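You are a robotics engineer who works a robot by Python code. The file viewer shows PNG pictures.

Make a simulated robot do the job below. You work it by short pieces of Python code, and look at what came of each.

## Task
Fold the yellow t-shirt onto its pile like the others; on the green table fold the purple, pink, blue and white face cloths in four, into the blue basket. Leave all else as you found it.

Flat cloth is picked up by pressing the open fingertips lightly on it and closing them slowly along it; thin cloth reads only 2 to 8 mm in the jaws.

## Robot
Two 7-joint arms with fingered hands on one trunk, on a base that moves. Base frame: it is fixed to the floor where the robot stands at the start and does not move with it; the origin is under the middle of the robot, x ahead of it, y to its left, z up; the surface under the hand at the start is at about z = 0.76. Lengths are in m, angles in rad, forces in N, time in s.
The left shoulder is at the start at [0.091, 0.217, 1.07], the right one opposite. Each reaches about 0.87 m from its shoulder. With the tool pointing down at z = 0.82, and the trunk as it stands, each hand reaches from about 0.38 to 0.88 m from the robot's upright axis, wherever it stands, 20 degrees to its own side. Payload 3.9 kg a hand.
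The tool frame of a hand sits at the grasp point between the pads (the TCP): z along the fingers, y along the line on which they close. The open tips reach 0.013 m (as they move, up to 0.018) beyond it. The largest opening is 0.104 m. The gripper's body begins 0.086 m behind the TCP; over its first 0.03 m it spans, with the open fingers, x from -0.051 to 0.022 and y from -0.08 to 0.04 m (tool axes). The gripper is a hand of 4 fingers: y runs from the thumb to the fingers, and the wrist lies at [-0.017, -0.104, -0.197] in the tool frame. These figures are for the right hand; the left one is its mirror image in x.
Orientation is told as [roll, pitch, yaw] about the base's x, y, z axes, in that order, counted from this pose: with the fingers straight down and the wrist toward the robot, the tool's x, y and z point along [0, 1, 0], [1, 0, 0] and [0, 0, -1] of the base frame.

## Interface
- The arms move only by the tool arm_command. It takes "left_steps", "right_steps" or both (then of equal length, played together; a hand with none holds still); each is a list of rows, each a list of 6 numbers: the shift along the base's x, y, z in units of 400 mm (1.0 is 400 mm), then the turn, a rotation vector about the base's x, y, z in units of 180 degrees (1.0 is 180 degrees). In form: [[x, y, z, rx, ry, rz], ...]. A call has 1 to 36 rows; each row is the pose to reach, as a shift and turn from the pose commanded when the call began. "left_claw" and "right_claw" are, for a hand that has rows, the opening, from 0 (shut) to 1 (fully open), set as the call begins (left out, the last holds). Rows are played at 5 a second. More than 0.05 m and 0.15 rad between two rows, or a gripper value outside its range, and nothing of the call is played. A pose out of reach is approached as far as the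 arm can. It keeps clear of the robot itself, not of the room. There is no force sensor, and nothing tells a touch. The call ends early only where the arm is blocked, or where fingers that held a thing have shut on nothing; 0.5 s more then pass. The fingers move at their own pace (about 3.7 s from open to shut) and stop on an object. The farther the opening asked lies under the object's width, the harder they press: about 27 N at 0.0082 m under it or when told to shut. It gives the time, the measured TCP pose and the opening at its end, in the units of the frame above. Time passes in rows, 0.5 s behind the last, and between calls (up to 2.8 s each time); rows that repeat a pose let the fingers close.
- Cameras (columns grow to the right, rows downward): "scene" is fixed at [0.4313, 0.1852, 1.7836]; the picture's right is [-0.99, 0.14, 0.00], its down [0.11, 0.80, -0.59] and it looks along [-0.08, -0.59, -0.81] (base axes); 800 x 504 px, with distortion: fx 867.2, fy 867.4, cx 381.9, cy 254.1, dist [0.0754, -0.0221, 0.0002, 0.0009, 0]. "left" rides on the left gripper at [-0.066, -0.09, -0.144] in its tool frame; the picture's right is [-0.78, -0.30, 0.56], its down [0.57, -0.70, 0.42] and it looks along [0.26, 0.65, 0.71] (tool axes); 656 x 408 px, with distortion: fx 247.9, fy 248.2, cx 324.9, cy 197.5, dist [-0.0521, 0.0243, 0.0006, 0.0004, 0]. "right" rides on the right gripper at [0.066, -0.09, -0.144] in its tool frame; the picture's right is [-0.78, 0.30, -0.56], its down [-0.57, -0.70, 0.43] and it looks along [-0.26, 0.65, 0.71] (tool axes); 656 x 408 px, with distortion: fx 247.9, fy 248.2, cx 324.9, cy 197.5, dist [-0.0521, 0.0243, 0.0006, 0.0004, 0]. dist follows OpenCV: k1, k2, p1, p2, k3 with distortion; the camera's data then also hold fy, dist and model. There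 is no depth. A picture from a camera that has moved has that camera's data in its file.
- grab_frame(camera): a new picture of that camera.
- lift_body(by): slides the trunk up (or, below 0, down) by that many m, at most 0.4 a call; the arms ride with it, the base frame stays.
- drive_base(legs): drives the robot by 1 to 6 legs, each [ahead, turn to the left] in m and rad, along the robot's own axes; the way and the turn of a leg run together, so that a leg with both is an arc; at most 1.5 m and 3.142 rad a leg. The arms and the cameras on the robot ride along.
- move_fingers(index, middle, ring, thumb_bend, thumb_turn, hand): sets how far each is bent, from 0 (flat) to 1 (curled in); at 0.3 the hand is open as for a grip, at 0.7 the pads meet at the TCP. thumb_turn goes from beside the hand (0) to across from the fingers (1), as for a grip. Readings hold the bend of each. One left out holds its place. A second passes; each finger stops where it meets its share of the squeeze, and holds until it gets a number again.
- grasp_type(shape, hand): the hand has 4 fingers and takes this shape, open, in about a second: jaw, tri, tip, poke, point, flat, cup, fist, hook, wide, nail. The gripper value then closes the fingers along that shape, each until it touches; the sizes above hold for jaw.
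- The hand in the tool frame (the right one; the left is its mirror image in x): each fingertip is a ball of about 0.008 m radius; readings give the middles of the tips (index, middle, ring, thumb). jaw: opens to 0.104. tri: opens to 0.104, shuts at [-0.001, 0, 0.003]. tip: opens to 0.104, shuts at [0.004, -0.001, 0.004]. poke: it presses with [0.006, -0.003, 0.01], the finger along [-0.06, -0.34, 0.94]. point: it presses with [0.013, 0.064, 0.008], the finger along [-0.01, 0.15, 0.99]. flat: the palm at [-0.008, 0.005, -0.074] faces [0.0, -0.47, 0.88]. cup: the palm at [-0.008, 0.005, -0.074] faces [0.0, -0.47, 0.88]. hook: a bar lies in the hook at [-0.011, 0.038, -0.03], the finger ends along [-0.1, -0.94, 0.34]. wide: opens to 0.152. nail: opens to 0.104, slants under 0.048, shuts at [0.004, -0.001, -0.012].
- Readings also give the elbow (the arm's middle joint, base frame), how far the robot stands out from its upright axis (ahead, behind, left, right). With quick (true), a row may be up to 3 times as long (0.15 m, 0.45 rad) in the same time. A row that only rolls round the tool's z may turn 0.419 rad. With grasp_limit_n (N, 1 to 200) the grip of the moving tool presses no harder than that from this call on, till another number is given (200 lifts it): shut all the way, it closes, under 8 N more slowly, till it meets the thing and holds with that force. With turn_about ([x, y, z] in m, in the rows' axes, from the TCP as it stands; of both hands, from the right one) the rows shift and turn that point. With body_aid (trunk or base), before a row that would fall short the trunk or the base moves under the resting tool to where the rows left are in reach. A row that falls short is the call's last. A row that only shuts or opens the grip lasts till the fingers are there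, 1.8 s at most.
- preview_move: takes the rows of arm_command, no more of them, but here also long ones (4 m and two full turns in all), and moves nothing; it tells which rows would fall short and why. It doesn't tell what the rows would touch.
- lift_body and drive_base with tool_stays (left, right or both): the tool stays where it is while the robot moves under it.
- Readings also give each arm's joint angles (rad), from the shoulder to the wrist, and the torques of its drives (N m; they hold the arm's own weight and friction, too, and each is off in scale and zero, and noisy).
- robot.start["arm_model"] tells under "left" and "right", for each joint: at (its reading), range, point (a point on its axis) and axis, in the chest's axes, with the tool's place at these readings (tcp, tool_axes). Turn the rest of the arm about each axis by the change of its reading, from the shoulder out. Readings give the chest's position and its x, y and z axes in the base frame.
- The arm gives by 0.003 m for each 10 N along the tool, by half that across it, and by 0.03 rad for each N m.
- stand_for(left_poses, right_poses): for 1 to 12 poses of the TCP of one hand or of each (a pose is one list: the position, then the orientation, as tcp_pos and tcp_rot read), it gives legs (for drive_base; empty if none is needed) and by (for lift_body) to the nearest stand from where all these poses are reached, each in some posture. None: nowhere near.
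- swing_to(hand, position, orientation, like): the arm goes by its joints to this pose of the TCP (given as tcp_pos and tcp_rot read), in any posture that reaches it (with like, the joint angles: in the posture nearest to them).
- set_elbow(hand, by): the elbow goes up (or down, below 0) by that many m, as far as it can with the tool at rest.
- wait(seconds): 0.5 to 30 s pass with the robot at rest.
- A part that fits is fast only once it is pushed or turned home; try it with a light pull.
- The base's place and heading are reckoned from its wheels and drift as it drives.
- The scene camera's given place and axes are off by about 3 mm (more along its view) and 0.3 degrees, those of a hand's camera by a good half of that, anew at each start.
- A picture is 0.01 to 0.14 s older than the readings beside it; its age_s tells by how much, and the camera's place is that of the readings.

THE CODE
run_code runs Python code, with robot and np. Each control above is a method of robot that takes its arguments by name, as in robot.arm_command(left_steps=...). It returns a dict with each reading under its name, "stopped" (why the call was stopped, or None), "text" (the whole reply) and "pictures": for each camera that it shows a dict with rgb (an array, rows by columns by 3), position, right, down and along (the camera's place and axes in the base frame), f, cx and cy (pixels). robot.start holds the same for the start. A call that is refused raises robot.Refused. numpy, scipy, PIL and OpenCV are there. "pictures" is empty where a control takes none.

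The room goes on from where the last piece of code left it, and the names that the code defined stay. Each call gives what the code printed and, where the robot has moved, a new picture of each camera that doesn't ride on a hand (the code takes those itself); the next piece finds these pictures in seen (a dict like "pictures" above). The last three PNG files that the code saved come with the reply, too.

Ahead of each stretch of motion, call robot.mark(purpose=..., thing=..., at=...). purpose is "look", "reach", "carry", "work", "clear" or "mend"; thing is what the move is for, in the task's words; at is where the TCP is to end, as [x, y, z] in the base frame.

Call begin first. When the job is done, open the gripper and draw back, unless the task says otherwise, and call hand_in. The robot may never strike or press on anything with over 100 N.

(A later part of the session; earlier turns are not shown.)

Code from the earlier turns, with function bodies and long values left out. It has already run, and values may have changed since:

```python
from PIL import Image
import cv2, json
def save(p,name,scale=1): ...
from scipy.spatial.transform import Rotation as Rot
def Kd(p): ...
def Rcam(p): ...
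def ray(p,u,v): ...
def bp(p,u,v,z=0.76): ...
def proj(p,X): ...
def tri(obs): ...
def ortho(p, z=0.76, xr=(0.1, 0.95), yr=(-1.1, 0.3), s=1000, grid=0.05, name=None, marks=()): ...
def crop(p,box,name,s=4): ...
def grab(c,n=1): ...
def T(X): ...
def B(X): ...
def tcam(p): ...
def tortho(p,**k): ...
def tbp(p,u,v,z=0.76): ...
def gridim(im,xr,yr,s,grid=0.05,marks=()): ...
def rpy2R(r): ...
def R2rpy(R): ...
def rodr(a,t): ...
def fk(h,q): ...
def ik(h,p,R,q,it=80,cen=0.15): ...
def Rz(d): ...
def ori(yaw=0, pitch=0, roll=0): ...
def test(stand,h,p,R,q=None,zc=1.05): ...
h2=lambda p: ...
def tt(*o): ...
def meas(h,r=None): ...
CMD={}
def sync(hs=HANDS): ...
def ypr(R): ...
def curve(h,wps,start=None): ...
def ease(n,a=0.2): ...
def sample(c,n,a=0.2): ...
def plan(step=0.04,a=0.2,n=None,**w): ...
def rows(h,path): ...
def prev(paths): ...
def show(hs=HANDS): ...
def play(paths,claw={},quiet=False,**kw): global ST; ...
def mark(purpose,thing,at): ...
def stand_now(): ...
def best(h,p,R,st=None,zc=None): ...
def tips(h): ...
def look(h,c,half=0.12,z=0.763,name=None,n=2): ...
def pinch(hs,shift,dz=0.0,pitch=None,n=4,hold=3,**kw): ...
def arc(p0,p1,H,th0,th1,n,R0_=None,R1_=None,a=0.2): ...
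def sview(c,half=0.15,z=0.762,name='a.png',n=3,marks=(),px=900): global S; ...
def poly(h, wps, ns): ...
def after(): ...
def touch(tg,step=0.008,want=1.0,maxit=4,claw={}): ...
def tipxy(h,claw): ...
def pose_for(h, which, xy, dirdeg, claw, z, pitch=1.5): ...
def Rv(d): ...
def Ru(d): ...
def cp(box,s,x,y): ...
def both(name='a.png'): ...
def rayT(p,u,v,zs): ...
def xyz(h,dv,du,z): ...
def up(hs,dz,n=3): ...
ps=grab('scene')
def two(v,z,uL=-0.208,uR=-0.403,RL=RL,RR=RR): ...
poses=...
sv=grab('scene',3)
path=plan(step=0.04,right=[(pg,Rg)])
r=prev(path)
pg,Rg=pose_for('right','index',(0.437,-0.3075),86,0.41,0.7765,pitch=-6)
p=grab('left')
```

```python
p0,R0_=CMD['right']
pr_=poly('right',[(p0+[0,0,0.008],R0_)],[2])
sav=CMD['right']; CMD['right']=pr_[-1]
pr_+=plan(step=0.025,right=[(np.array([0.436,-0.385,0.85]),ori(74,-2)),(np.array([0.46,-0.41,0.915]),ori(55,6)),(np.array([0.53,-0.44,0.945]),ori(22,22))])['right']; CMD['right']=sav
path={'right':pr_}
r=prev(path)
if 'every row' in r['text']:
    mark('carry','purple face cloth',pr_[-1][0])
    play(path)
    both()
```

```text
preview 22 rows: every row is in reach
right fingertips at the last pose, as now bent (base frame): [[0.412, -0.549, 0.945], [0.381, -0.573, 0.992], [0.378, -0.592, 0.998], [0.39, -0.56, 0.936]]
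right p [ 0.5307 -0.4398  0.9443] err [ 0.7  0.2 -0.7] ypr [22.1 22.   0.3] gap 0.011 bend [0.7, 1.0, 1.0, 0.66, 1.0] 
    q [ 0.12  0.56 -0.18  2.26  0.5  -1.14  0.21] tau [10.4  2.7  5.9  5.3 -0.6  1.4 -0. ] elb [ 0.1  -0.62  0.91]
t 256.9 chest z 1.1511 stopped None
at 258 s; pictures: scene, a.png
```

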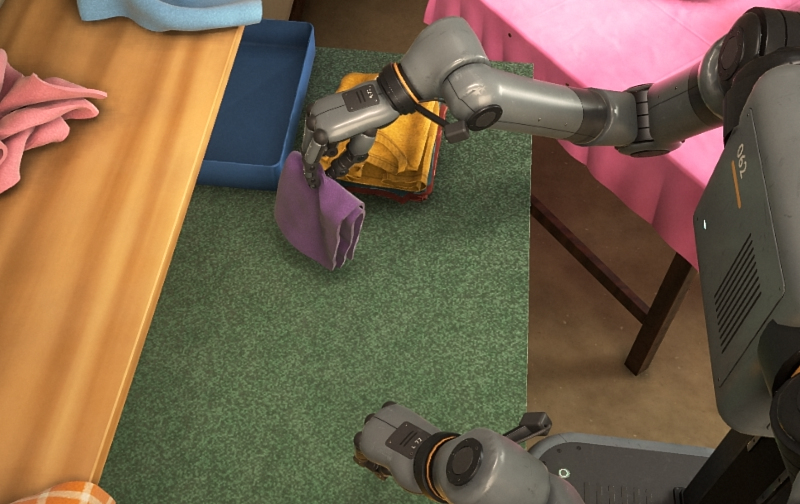

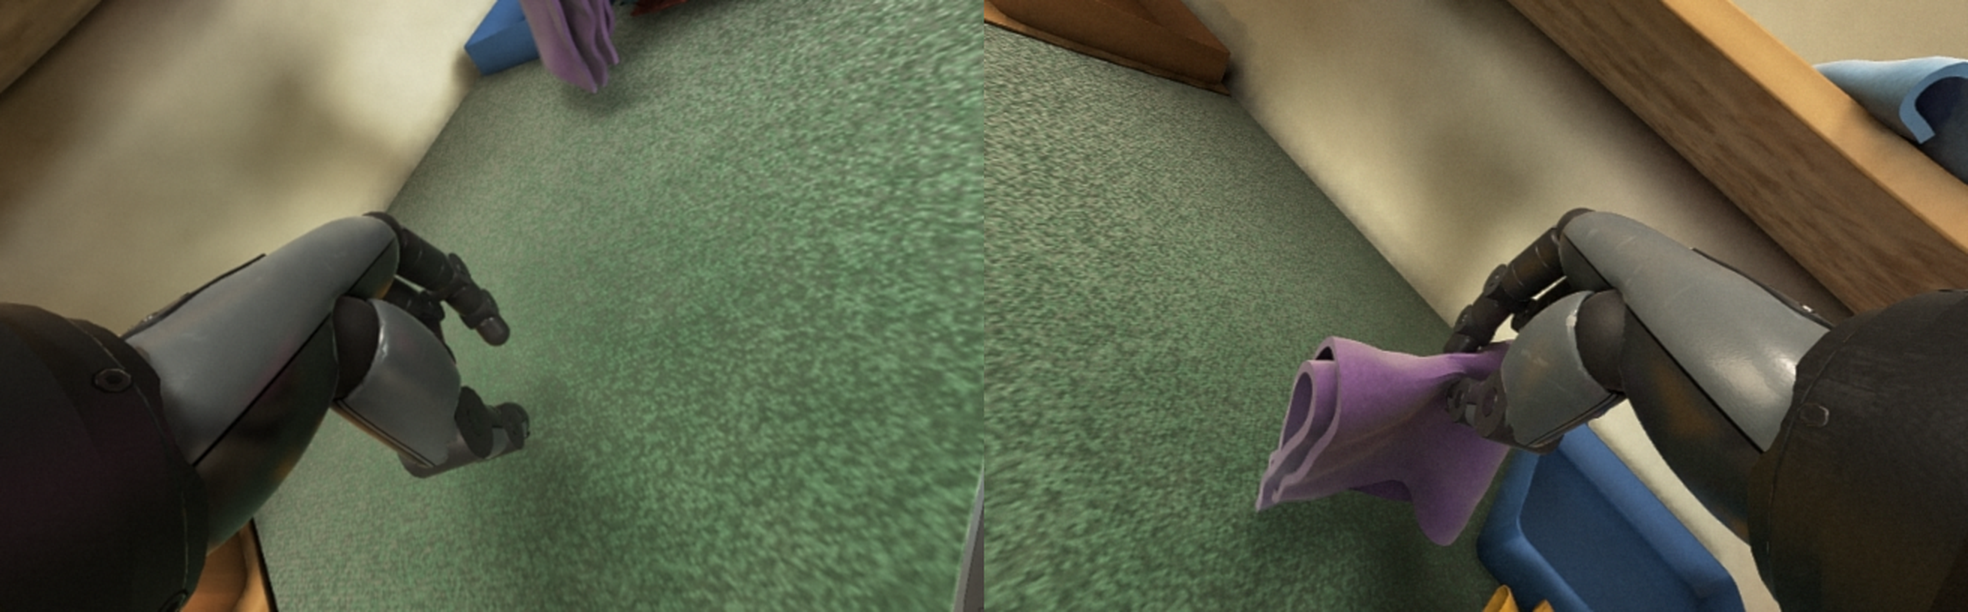

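```python
ps=grab('scene'); pl=grab('left'); pr=grab('right')
crop(ps,(250,130,390,290),'a.png',6); crop(pr,(150,200,400,408),'right.png',4)
print(tt((ps,333,270),(pl,395,61)),tt((ps,333,270),(pr,183,341)))
print(tt((ps,365,206),(pr,228,228)))
print(tt((ps,276,215),(pr,308,362)))
print('basket rim', tbp(ps,280,166,0.817), tbp(ps,313,22,0.817))
print(tips('right'))
```

```text
(array([ 0.5198, -0.3952,  0.7967]), array([0.0049, 0.0049])) (array([ 0.516 , -0.4169,  0.7668]), array([0.0066, 0.0066]))
(array([ 0.4704, -0.3964,  0.9491]), array([0.0012, 0.0012]))
(array([ 0.6362, -0.5553,  0.7153]), array([0.0026, 0.0026]))
basket rim [ 0.6208 -0.5657  0.817 ] [ 0.6238 -0.8976  0.817 ]
[[ 0.5363 -0.4292  0.945 ]
 [ 0.5142 -0.4589  0.9966]
 [ 0.5154 -0.4787  1.0027]
 [ 0.5221 -0.4466  0.9382]]
at 258 s; pictures: a.png, right.png
```

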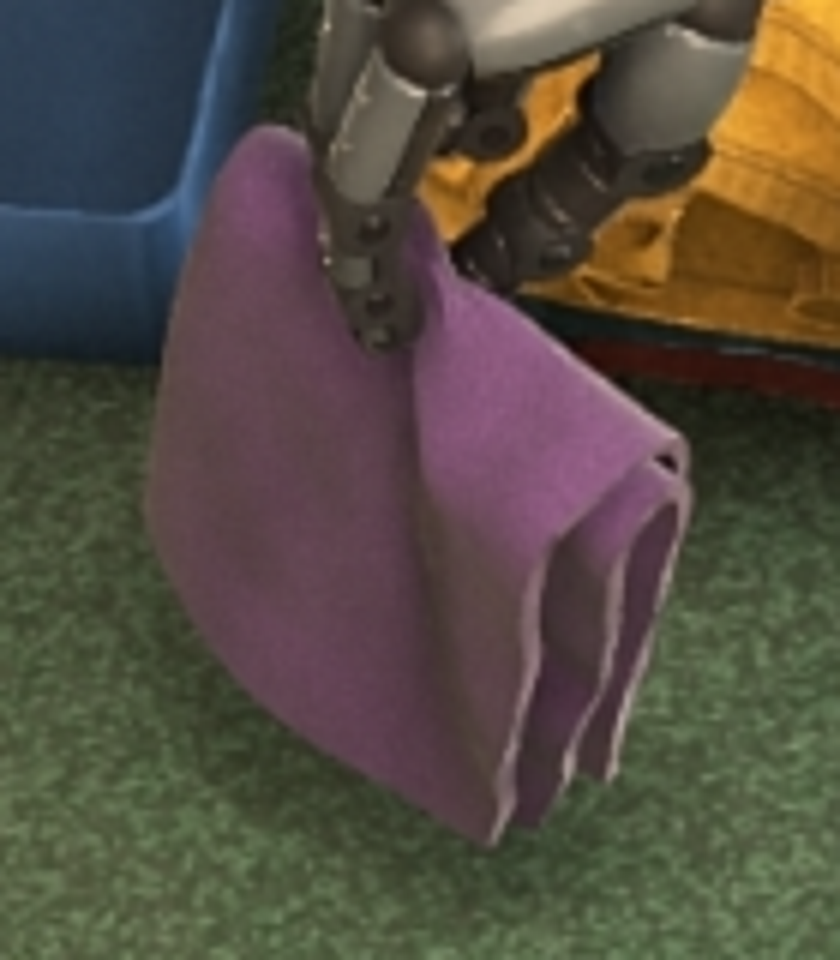

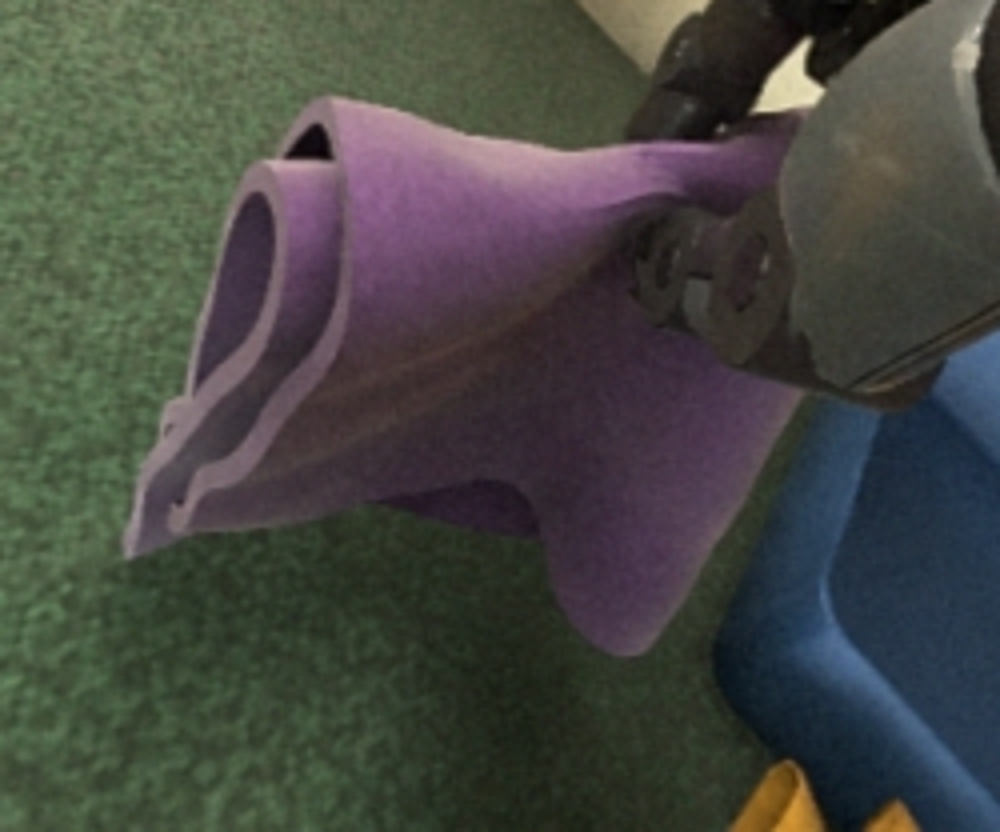

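```python
def tilt(t,R): return Rot.from_euler('y',-t,degrees=True).as_matrix()@R
def wrist(h,p,R): return p+R@np.array([-0.017 if h=='right' else 0.017,-0.104,-0.197])
def shelf_gap(h,path):
    out=[]
    for p,R in path:
        g=[]
        for q,rad in ((wrist(h,p,R),0.065),(p+R@np.array([0,0.0,-0.09]),0.055),(p+R@np.array([0,-0.05,-0.14]),0.05)):
            dv=max(0.61-q[0],0); dz=max(1.13-q[2],q[2]-1.148,0); g.append(np.hypot(dv,dz)-rad)
        out.append(min(g))
    return np.round(out,3)
w=[(np.array([0.65,-0.47,0.955]),tilt(32,ori(-5))),(np.array([0.745,-0.58,0.958]),tilt(40,ori(-25))),(np.array([0.772,-0.73,0.94]),tilt(40,ori(-30))),(np.array([0.778,-0.802,0.908]),tilt(40,ori(-30)))]
path=plan(step=0.032,right=w)
print(shelf_gap('right',path['right']))
r=prev(path)
if 'every row' in r['text'] and shelf_gap('right',path['right']).min()>0.02:
    mark('carry','purple face cloth',w[-1][0])
    play(path)
    both()
```

```text
[0.092 0.085 0.075 0.064 0.054 0.047 0.044 0.044 0.043 0.041 0.042 0.044 0.04  0.039 0.04  0.043 0.047 0.055 0.064 0.07  0.074]
preview 21 rows: every row is in reach
right fingertips at the last pose, as now bent (base frame): [[0.564, -0.971, 0.913], [0.51, -0.969, 0.946], [0.492, -0.98, 0.945], [0.546, -0.965, 0.898]]
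right p [ 0.7779 -0.8022  0.9068] err [-0.1 -0.2 -1.2] ypr [-36.8  33.6  23. ] gap 0.0103 bend [0.7, 1.0, 1.0, 0.66, 1.0] 
    q [ 0.82  0.6  -0.    0.62  0.32 -0.25  0.53] tau [20.4  7.8  2.5  6.2 -0.5  1.5 -0.1] elb [ 0.27 -0.6   1.02]
t 262.9 chest z 1.1511 stopped None
at 264 s; pictures: scene, a.png
```

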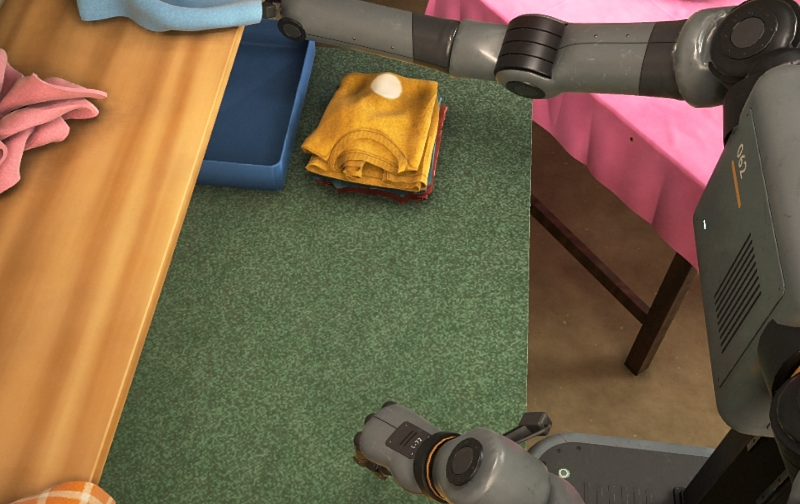

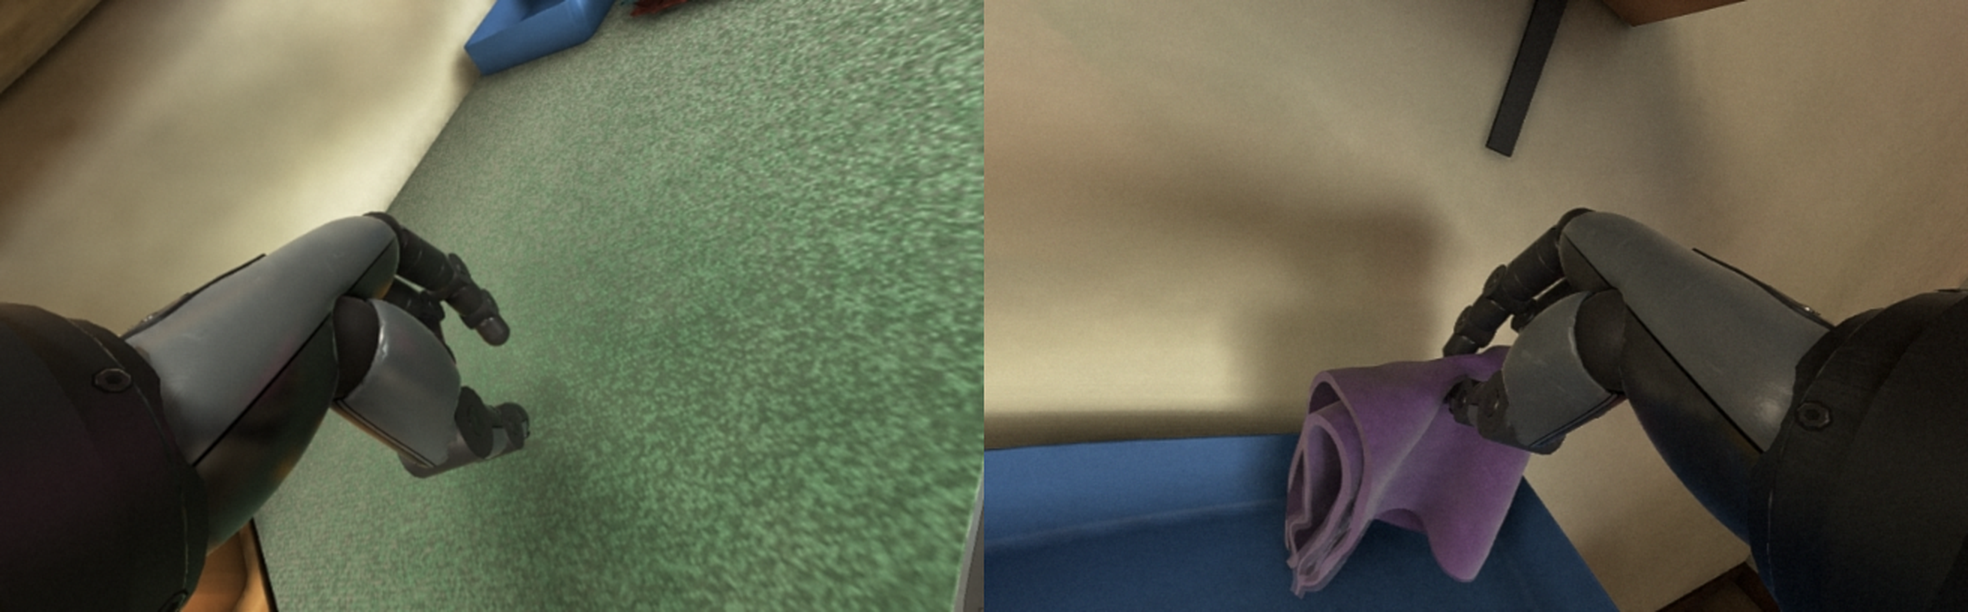

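```python
pr=grab('right',2); crop(pr,(150,200,450,408),'right.png',4)
for z in (0.77,0.78,0.79): print(z,tbp(pr,209,397,z),tbp(pr,321,387,z))
print('rim far',tbp(pr,0,298,0.817),tbp(pr,200,289,0.817),'rim right',tbp(pr,362,320,0.817),tbp(pr,420,405,0.817),'floor far',tbp(pr,60,361,0.765),tbp(pr,190,340,0.765)); print(tips('right'))
```

```text
0.77 [ 0.7746 -0.7514  0.77  ] [ 0.7568 -0.8453  0.77  ]
0.78 [ 0.769  -0.7491  0.78  ] [ 0.7519 -0.8388  0.78  ]
0.79 [ 0.7633 -0.7468  0.79  ] [ 0.7471 -0.8322  0.79  ]
rim far [ 0.8433 -0.6249  0.817 ] [ 0.8406 -0.7405  0.817 ] rim right [ 0.7825 -0.8915  0.817 ] [ 0.6993 -0.8886  0.817 ] floor far [ 0.8315 -0.6557  0.765 ] [ 0.8314 -0.7404  0.765 ]
[[ 0.7874 -0.7995  0.9111]
 [ 0.7362 -0.8117  0.9462]
 [ 0.7215 -0.8262  0.9442]
 [ 0.7704 -0.8005  0.8974]]
at 264 s; pictures: right.png
```

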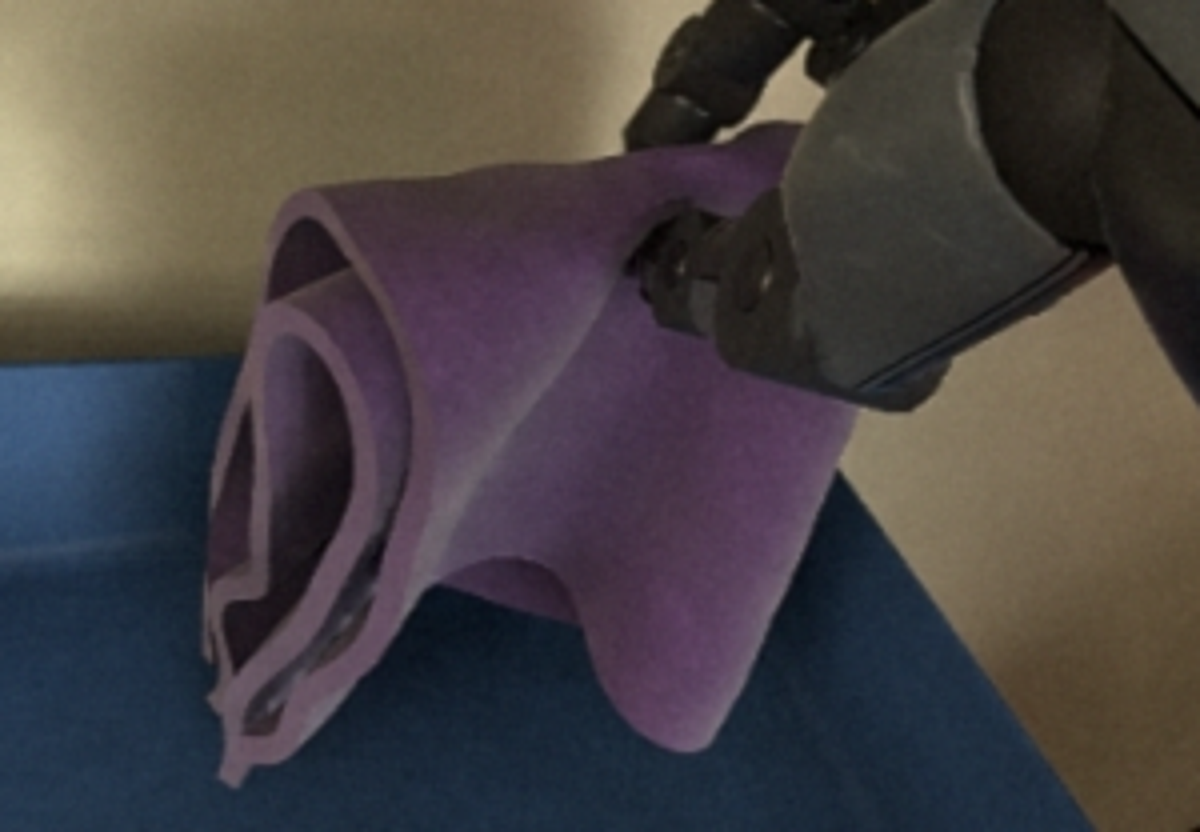

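```python
R1=tilt(30,ori(-30)); R2=tilt(24,ori(-30))
w=[(np.array([0.715,-0.80,0.903]),R1),(np.array([0.698,-0.799,0.884]),R2),(np.array([0.722,-0.798,0.848]),R2),(np.array([0.762,-0.798,0.808]),tilt(26,ori(-30)))]
path=plan(step=0.016,right=w)
print([ (wrist('right',*a)).round(3) for a in path['right'][-2:]], shelf_gap('right',path['right']).min())
r=prev(path)
if 'every row' in r['text']:
    mark('carry','purple face cloth',w[-1][0])
    play(path)
    both(); look('right',(0.74,-0.78),0.14,z=0.77)
```

```text
[array([ 0.584, -0.761,  0.945]), array([ 0.587, -0.761,  0.942])] 0.067
preview 16 rows: right hand would fall short: row 15, 16 (row 15: the arm is stretched; short by 0.008 m and 0.0 rad; the last pose is in reach with the trunk moved by -0.05 m; with body_aid the robot looks for a place from which the rows are in reach)
right fingertips at the last pose, as now bent (base frame): [[0.549, -0.963, 0.809], [0.506, -0.963, 0.855], [0.488, -0.974, 0.857], [0.529, -0.959, 0.8]]
at 264 s; pictures: scene
```

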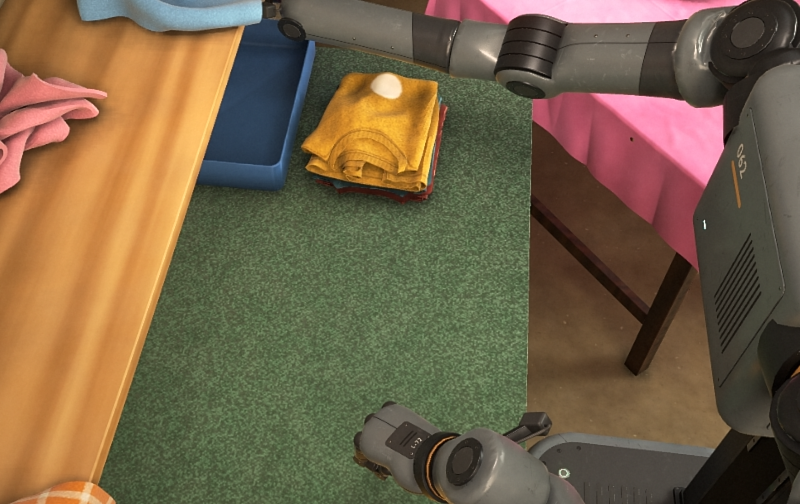

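```python
w=[(np.array([0.712,-0.80,0.903]),R1),(np.array([0.692,-0.798,0.884]),R2),(np.array([0.714,-0.796,0.85]),tilt(26,ori(-31))),(np.array([0.752,-0.795,0.812]),tilt(30,ori(-32)))]
path=plan(step=0.016,right=w)
r=prev(path)
if 'every row' in r['text']:
    mark('carry','purple face cloth',w[-1][0])
    play(path)
    look('right',(0.74,-0.78),0.14,z=0.77)
```

```text
preview 15 rows: every row is in reach
right fingertips at the last pose, as now bent (base frame): [[0.54, -0.958, 0.814], [0.494, -0.957, 0.857], [0.476, -0.967, 0.858], [0.521, -0.954, 0.804]]
right p [ 0.7523 -0.7951  0.8114] err [ 0.3 -0.1 -0.6] ypr [-35.7  24.9  17.4] gap 0.0041 bend [0.7, 1.0, 1.0, 0.67, 1.0] 
    q [ 0.85  0.55 -0.09  0.4   0.3  -0.23  0.58] tau [19.6  7.1  2.2  5.9 -0.6  1.2 -0.1] elb [ 0.28 -0.59  1.02]
t 267.7 chest z 1.151 stopped None
at 268 s; pictures: scene, right.png
```

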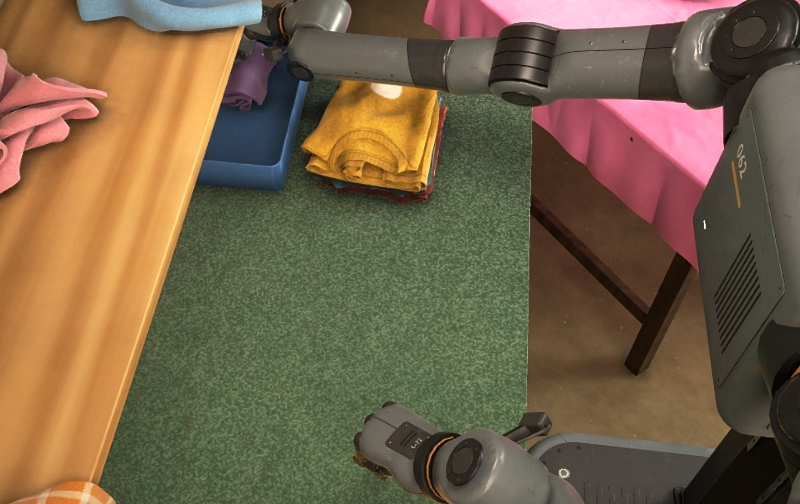

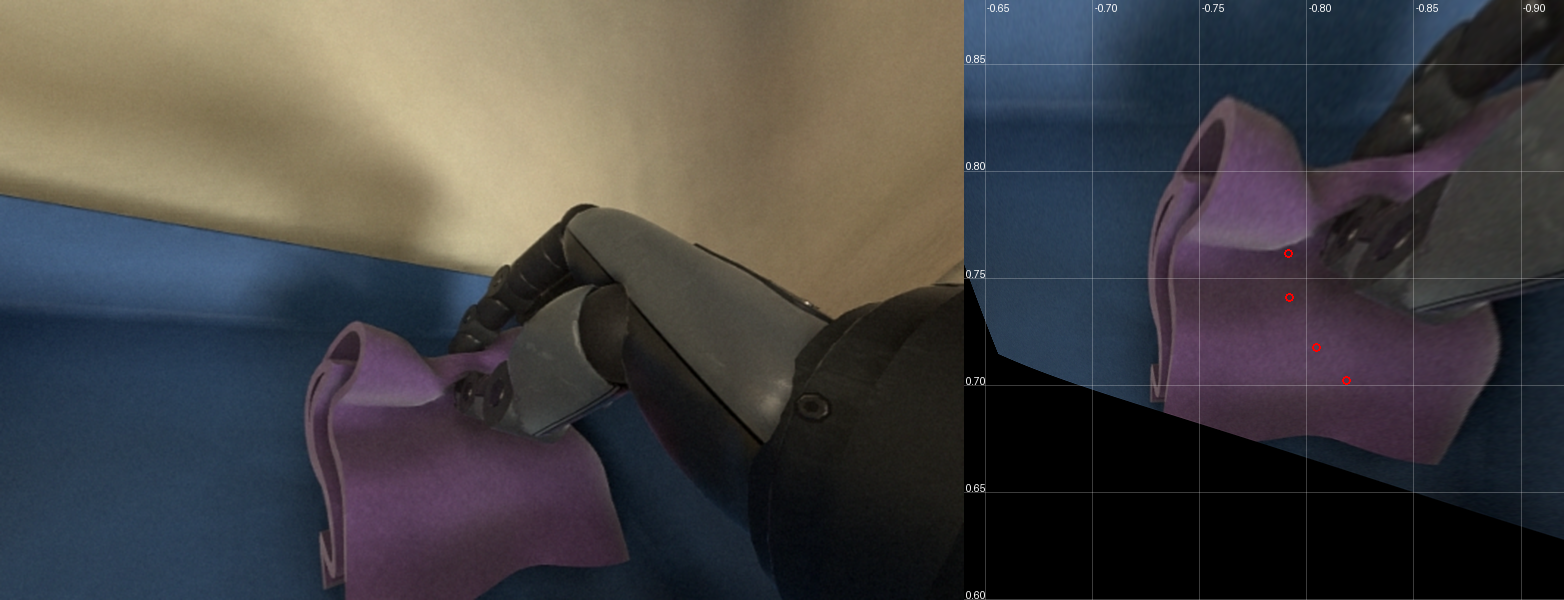

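```python
R3=tilt(36,ori(-32))
pr_=poly('right',[(np.array([0.762,-0.795,0.820]),tilt(33,ori(-32))),(np.array([0.779,-0.794,0.836]),tilt(38,ori(-32))),(np.array([0.778,-0.785,0.87]),tilt(38,ori(-32))),(np.array([0.74,-0.75,0.915]),tilt(30,ori(-30)))],[3,3,2,3])
path={'right':pr_}
r=prev(path)
if 'every row' in r['text']:
    mark('clear','purple face cloth',pr_[-1][0])
    play(path,claw={'right':0.3})
    look('right',(0.74,-0.78),0.14,z=0.77); sview((0.72,-0.76),0.15,z=0.775)
```

```text
preview 11 rows: right hand would fall short: row 4, 5, 6 (row 4: the arm is stretched; short by 0.005 m and 0.017 rad; another posture of the arm reaches the last pose; with body_aid the robot looks for a place from which the rows are in reach)
right fingertips at the last pose, as now bent (base frame): [[0.539, -0.91, 0.915], [0.493, -0.911, 0.96], [0.476, -0.922, 0.961], [0.519, -0.906, 0.906]]
at 268 s; pictures: scene
```

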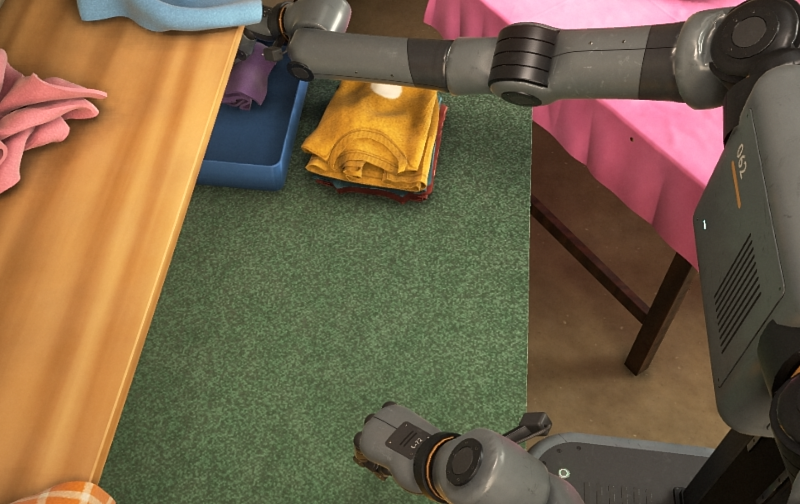

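```python
pr_=poly('right',[(np.array([0.757,-0.793,0.821]),tilt(31,ori(-32))),(np.array([0.767,-0.791,0.840]),tilt(32,ori(-32))),(np.array([0.768,-0.783,0.872]),tilt(32,ori(-32))),(np.array([0.735,-0.75,0.915]),tilt(28,ori(-30)))],[3,3,2,3])
path={'right':pr_}
r=prev(path)
if 'every row' in r['text']:
    mark('clear','purple face cloth',pr_[-1][0])
    play(path,claw={'right':0.3})
    look('right',(0.74,-0.78),0.14,z=0.77); sview((0.72,-0.76),0.15,z=0.775)
```

```text
preview 11 rows: every row is in reach
right fingertips at the last pose, as now bent (base frame): [[0.535, -0.909, 0.915], [0.49, -0.91, 0.961], [0.473, -0.921, 0.963], [0.514, -0.905, 0.906]]
right p [ 0.7346 -0.7501  0.9143] err [-0.4 -0.1 -0.7] ypr [-32.9  24.   15.2] gap 0.0329 bend [0.59, 0.93, 0.95, 0.57, 1.0] 
    q [ 0.61  0.59  0.    1.11  0.19 -0.72  0.66] tau [18.7  7.3  4.9  6.  -0.6  1.3 -0.1] elb [ 0.23 -0.61  0.98]
t 270.4 chest z 1.151 stopped None
at 270 s; pictures: scene, right.png, a.png
```

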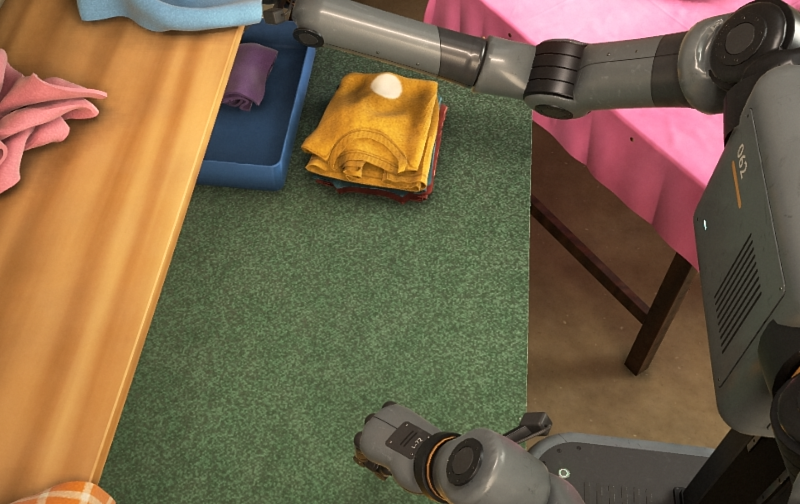

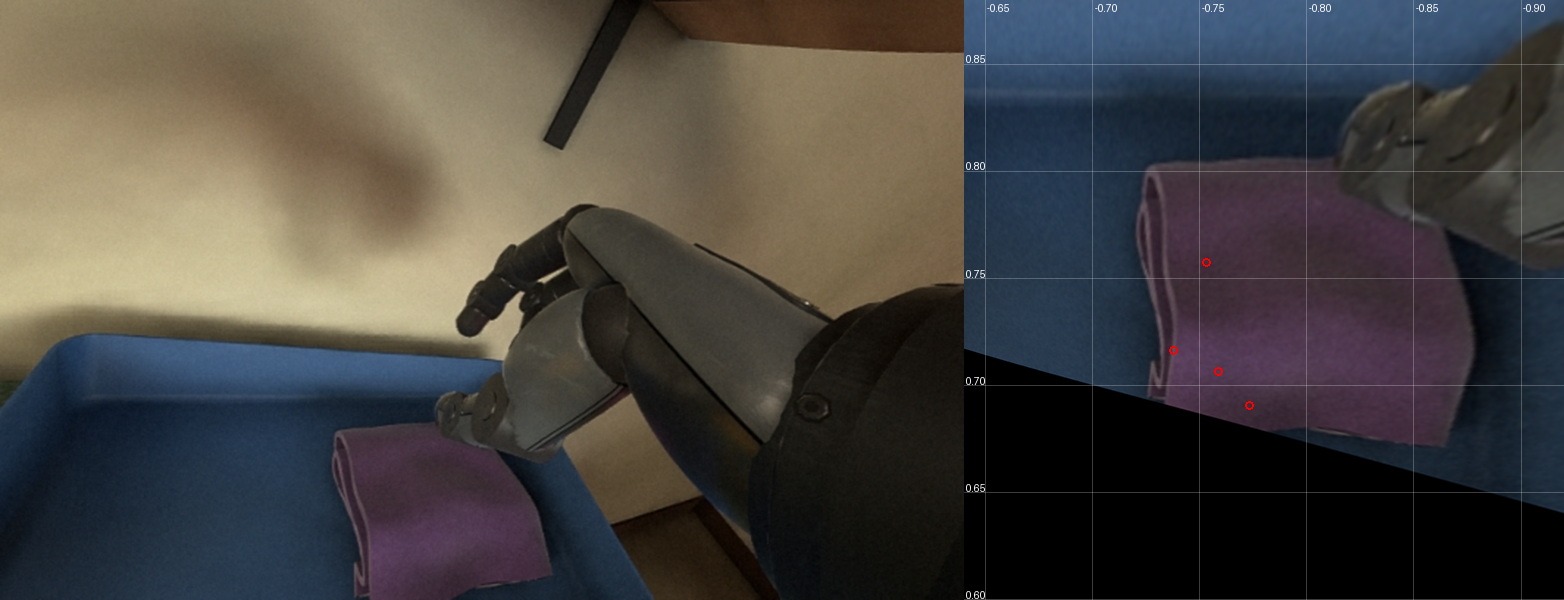

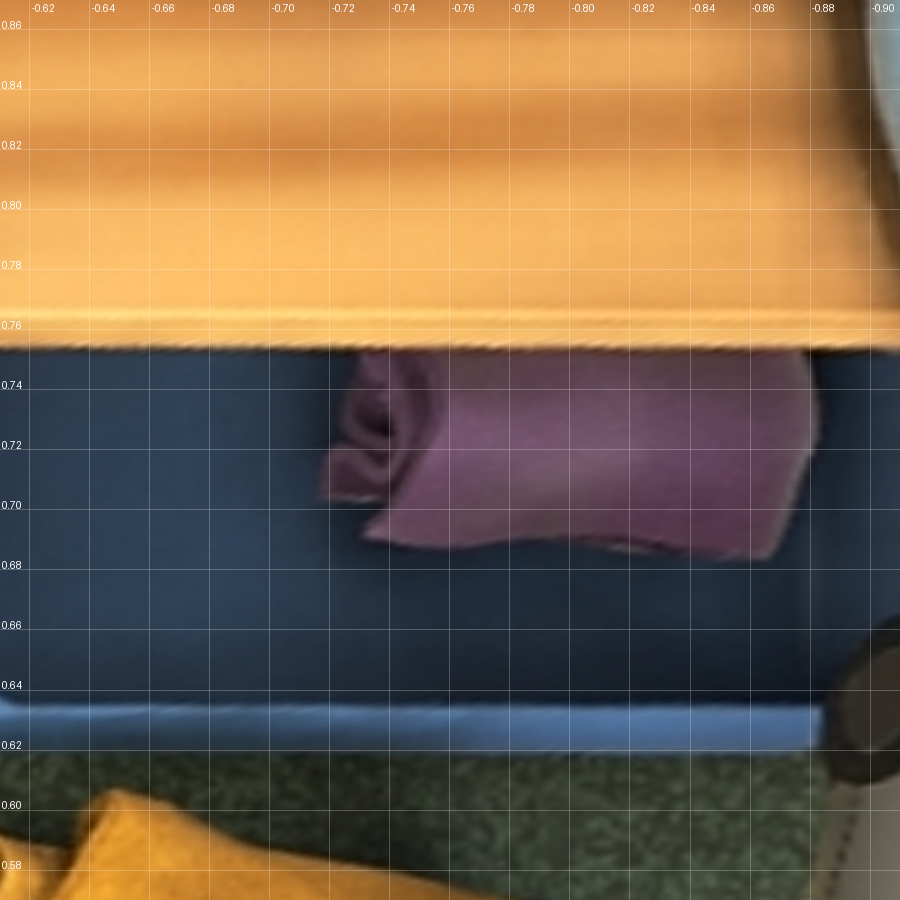

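```python
S1=grab('scene',6); crop(S1,(205,30,305,125),'a.png',9); crop(S1,(0,30,130,210),'b.png',6)
pr=grab('right',4); crop(pr,(200,270,400,408),'right.png',6)
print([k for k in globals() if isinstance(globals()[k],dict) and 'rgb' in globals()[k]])
```

```text
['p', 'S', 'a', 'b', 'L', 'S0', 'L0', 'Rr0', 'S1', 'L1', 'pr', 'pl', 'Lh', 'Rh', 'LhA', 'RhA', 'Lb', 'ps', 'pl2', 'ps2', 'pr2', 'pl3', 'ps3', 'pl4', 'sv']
at 270 s; pictures: a.png, b.png, right.png
```

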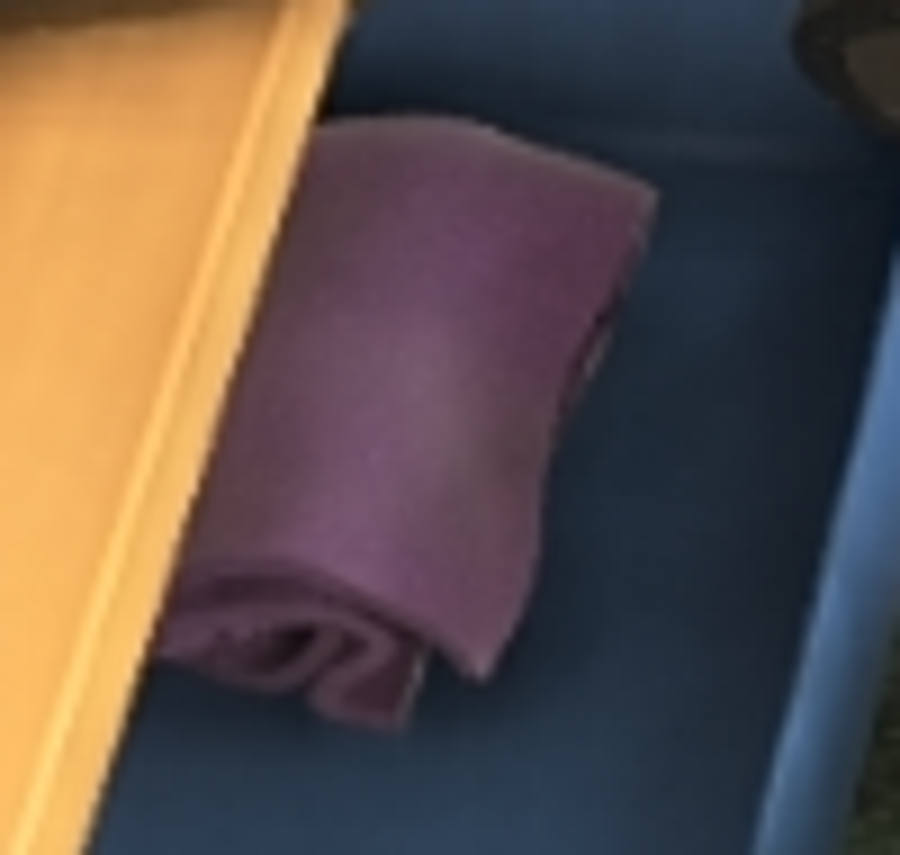

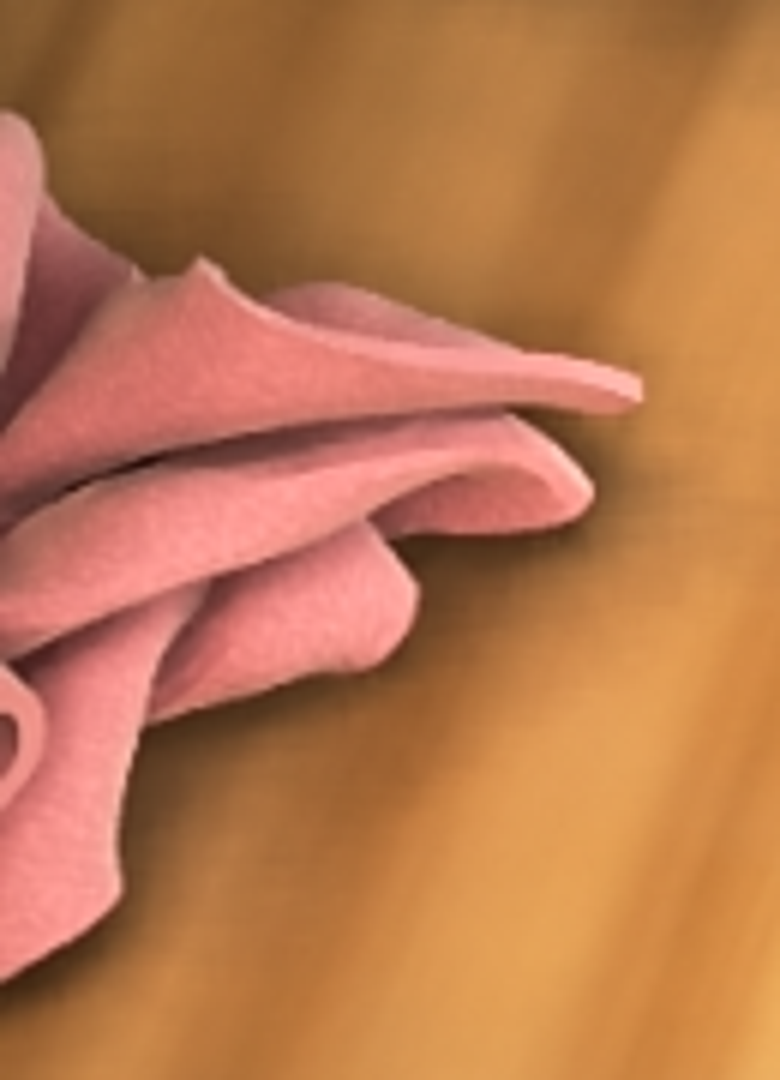

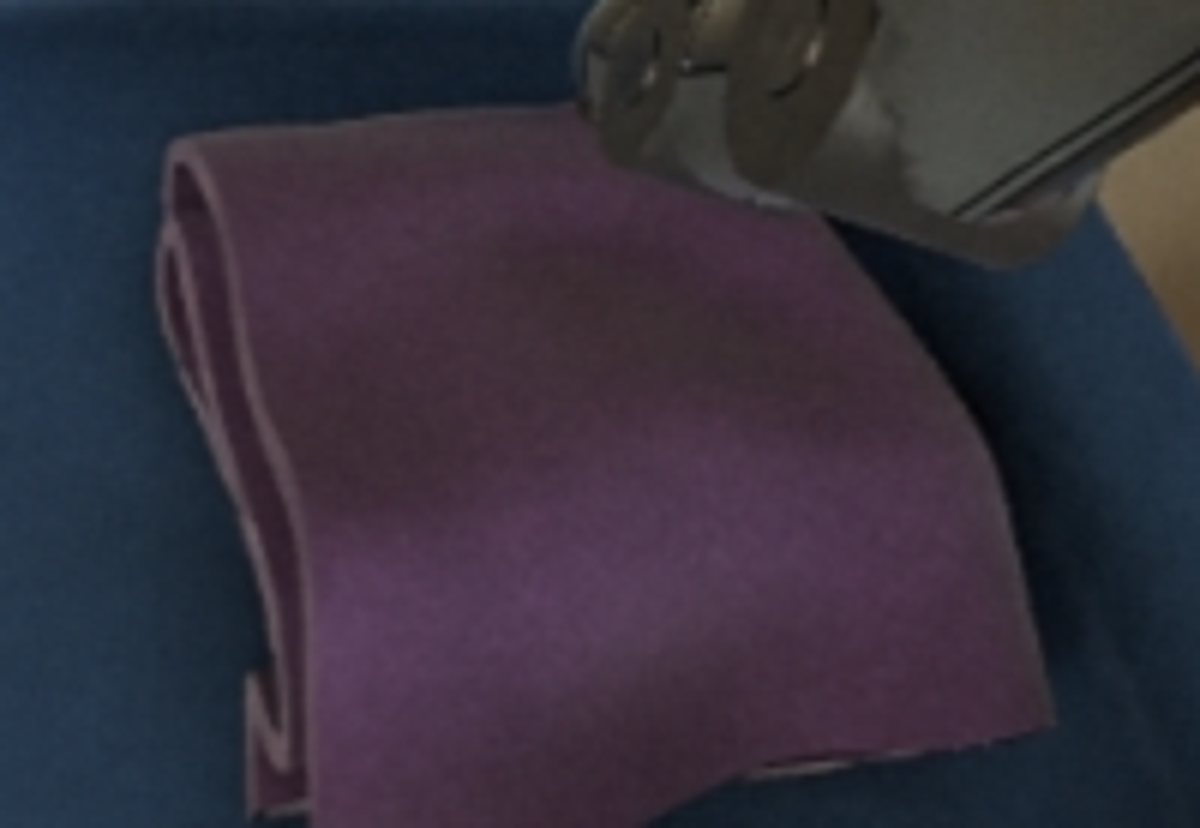

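```python
from scipy.ndimage import gaussian_filter
def sharp(p,box,name,s=16,n=1.5,gain=1.0):
    a=p['rgb'][box[1]:box[3],box[0]:box[2]].astype(np.float32)
    a=cv2.resize(a,None,fx=s,fy=s,interpolation=cv2.INTER_LANCZOS4)
    a=a+n*(a-gaussian_filter(a,(s*1.0,s*1.0,0)))
    lo,hi=np.percentile(a,0.5),np.percentile(a,97)
    Image.fromarray(np.clip((a-lo)/(hi-lo)*255*gain,0,255).astype(np.uint8)).save(name)
S1=grab('scene',12); sharp(S1,(222,84,266,118),'a.png',24)
for q in [(230.5,101),(238,106),(249,110),(258,105),(252,101)]: print(q,tbp(S1,*q,0.768),tbp(S1,*q,0.78))
```

```text
(230.5, 101) [ 0.7411 -0.7423  0.768 ] [ 0.7367 -0.7302  0.78  ]
(238, 106) [ 0.7263 -0.7322  0.768 ] [ 0.7221 -0.7202  0.78  ]
(249, 110) [ 0.7064 -0.7252  0.768 ] [ 0.7024 -0.7132  0.78  ]
(258, 105) [ 0.694  -0.7384  0.768 ] [ 0.6901 -0.7263  0.78  ]
(252, 101) [ 0.7057 -0.7465  0.768 ] [ 0.7017 -0.7343  0.78  ]
at 270 s; pictures: a.png
```

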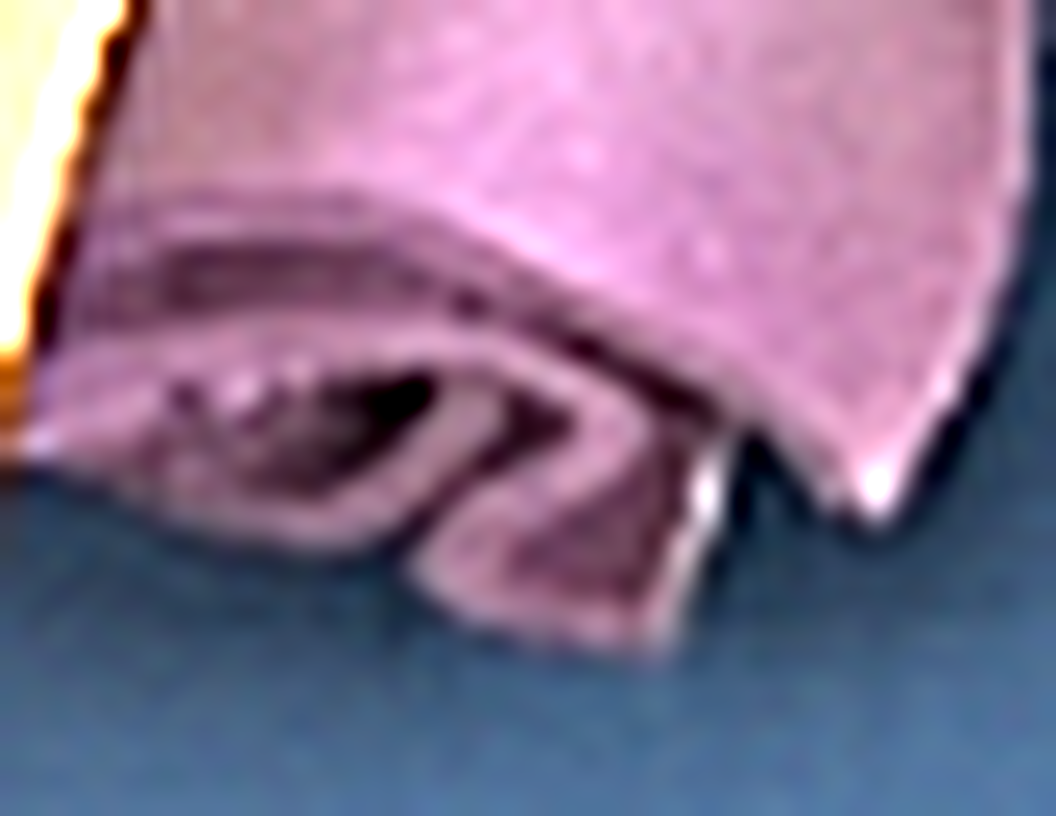

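```python
pg,Rg=pose_for('right','index',(0.812,-0.797),-12,0.47,0.778,pitch=-2)
print(pg,ypr(Rg),[ (zc,best('right',pg,Rg,st=(0.035,-0.251,-0.3),zc=zc)[:2]) for zc in (1.12,1.09,1.06)])
path=plan(step=0.04,left=[(np.array([0.41,-0.09,0.99]),ori(-35,10,0))])
r=prev(path)
```

```text
[ 0.7794 -0.795   0.778 ] [-20.4588  -2.       0.    ] [(1.12, (np.float64(0.03), array([ 1.12,  0.82, -1.34,  0.45,  1.57, -0.67,  0.25]))), (1.09, (np.float64(0.26), array([ 1.16,  0.86, -1.32,  0.48,  1.55, -0.72,  0.25]))), (1.06, (np.float64(0.35), array([ 1.18,  0.83, -1.12,  0.41,  1.41, -0.81,  0.19])))]
preview 4 rows: left hand would fall short: row 3, 4 (row 3: the arm would meet the robot's body; short by 0.022 m and 0.017 rad; another posture of the arm reaches the last pose; with body_aid the robot looks for a place from which the rows are in reach)
left fingertips at the last pose, as now bent (base frame): [[0.383, -0.213, 0.989], [0.376, -0.174, 1.034], [0.387, -0.158, 1.041], [0.359, -0.172, 0.982]]
at 270 s; pictures: scene
```

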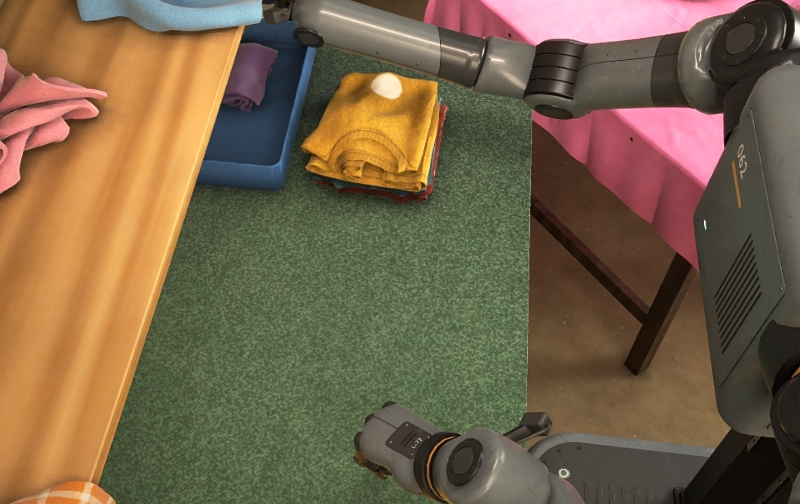

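```python
Lw=(np.array([0.47,-0.36,0.93]),ori(-58,14,-8))
path=plan(step=0.045,left=[Lw])
r=prev(path)
if 'every row' in r['text']:
    mark('mend','purple face cloth',(0.808,-0.75,0.854))
    play(path,quiet=True)
    ST=robot.lift_body(by=-0.06); print(ST['stopped'])
    ST=robot.drive_base(legs=[[0.073,0]]); after()
    both(); look('right',(0.76,-0.79),0.1,z=0.775)
```

```text
preview 8 rows: every row is in reach
left fingertips at the last pose, as now bent (base frame): [[0.363, -0.491, 0.932], [0.378, -0.448, 0.971], [0.395, -0.437, 0.975], [0.358, -0.444, 0.92]]
None
stand [ 0.0338 -0.2509 -0.2936] 1.0911
left p [ 0.5418 -0.3607  0.8698] err [0. 0. 0.] ypr [-58.   13.7  -7.9] gap 0.0312 bend [0.58, 0.93, 0.95, 0.57, 1.0] 
    q [ 1.49  0.9  -1.66  2.04  0.85 -0.38  0.96] tau [11.   3.2  6.4  0.5 -1.3  0.7  0.2] elb [0.38 0.1  1.13]
right p [ 0.8069 -0.7499  0.856 ] err [0. 0. 0.] ypr [-33.   24.1  15.3] gap 0.0329 bend [0.59, 0.93, 0.95, 0.57, 1.0] 
    q [ 0.61  0.6  -0.02  1.11  0.2  -0.72  0.68] tau [17.8  7.4  5.   6.3 -0.7  1.1 -0.1] elb [ 0.3  -0.62  0.92]
t 275.3 chest z 1.0911 stopped None
at 275 s; pictures: scene, a.png, right.png
```

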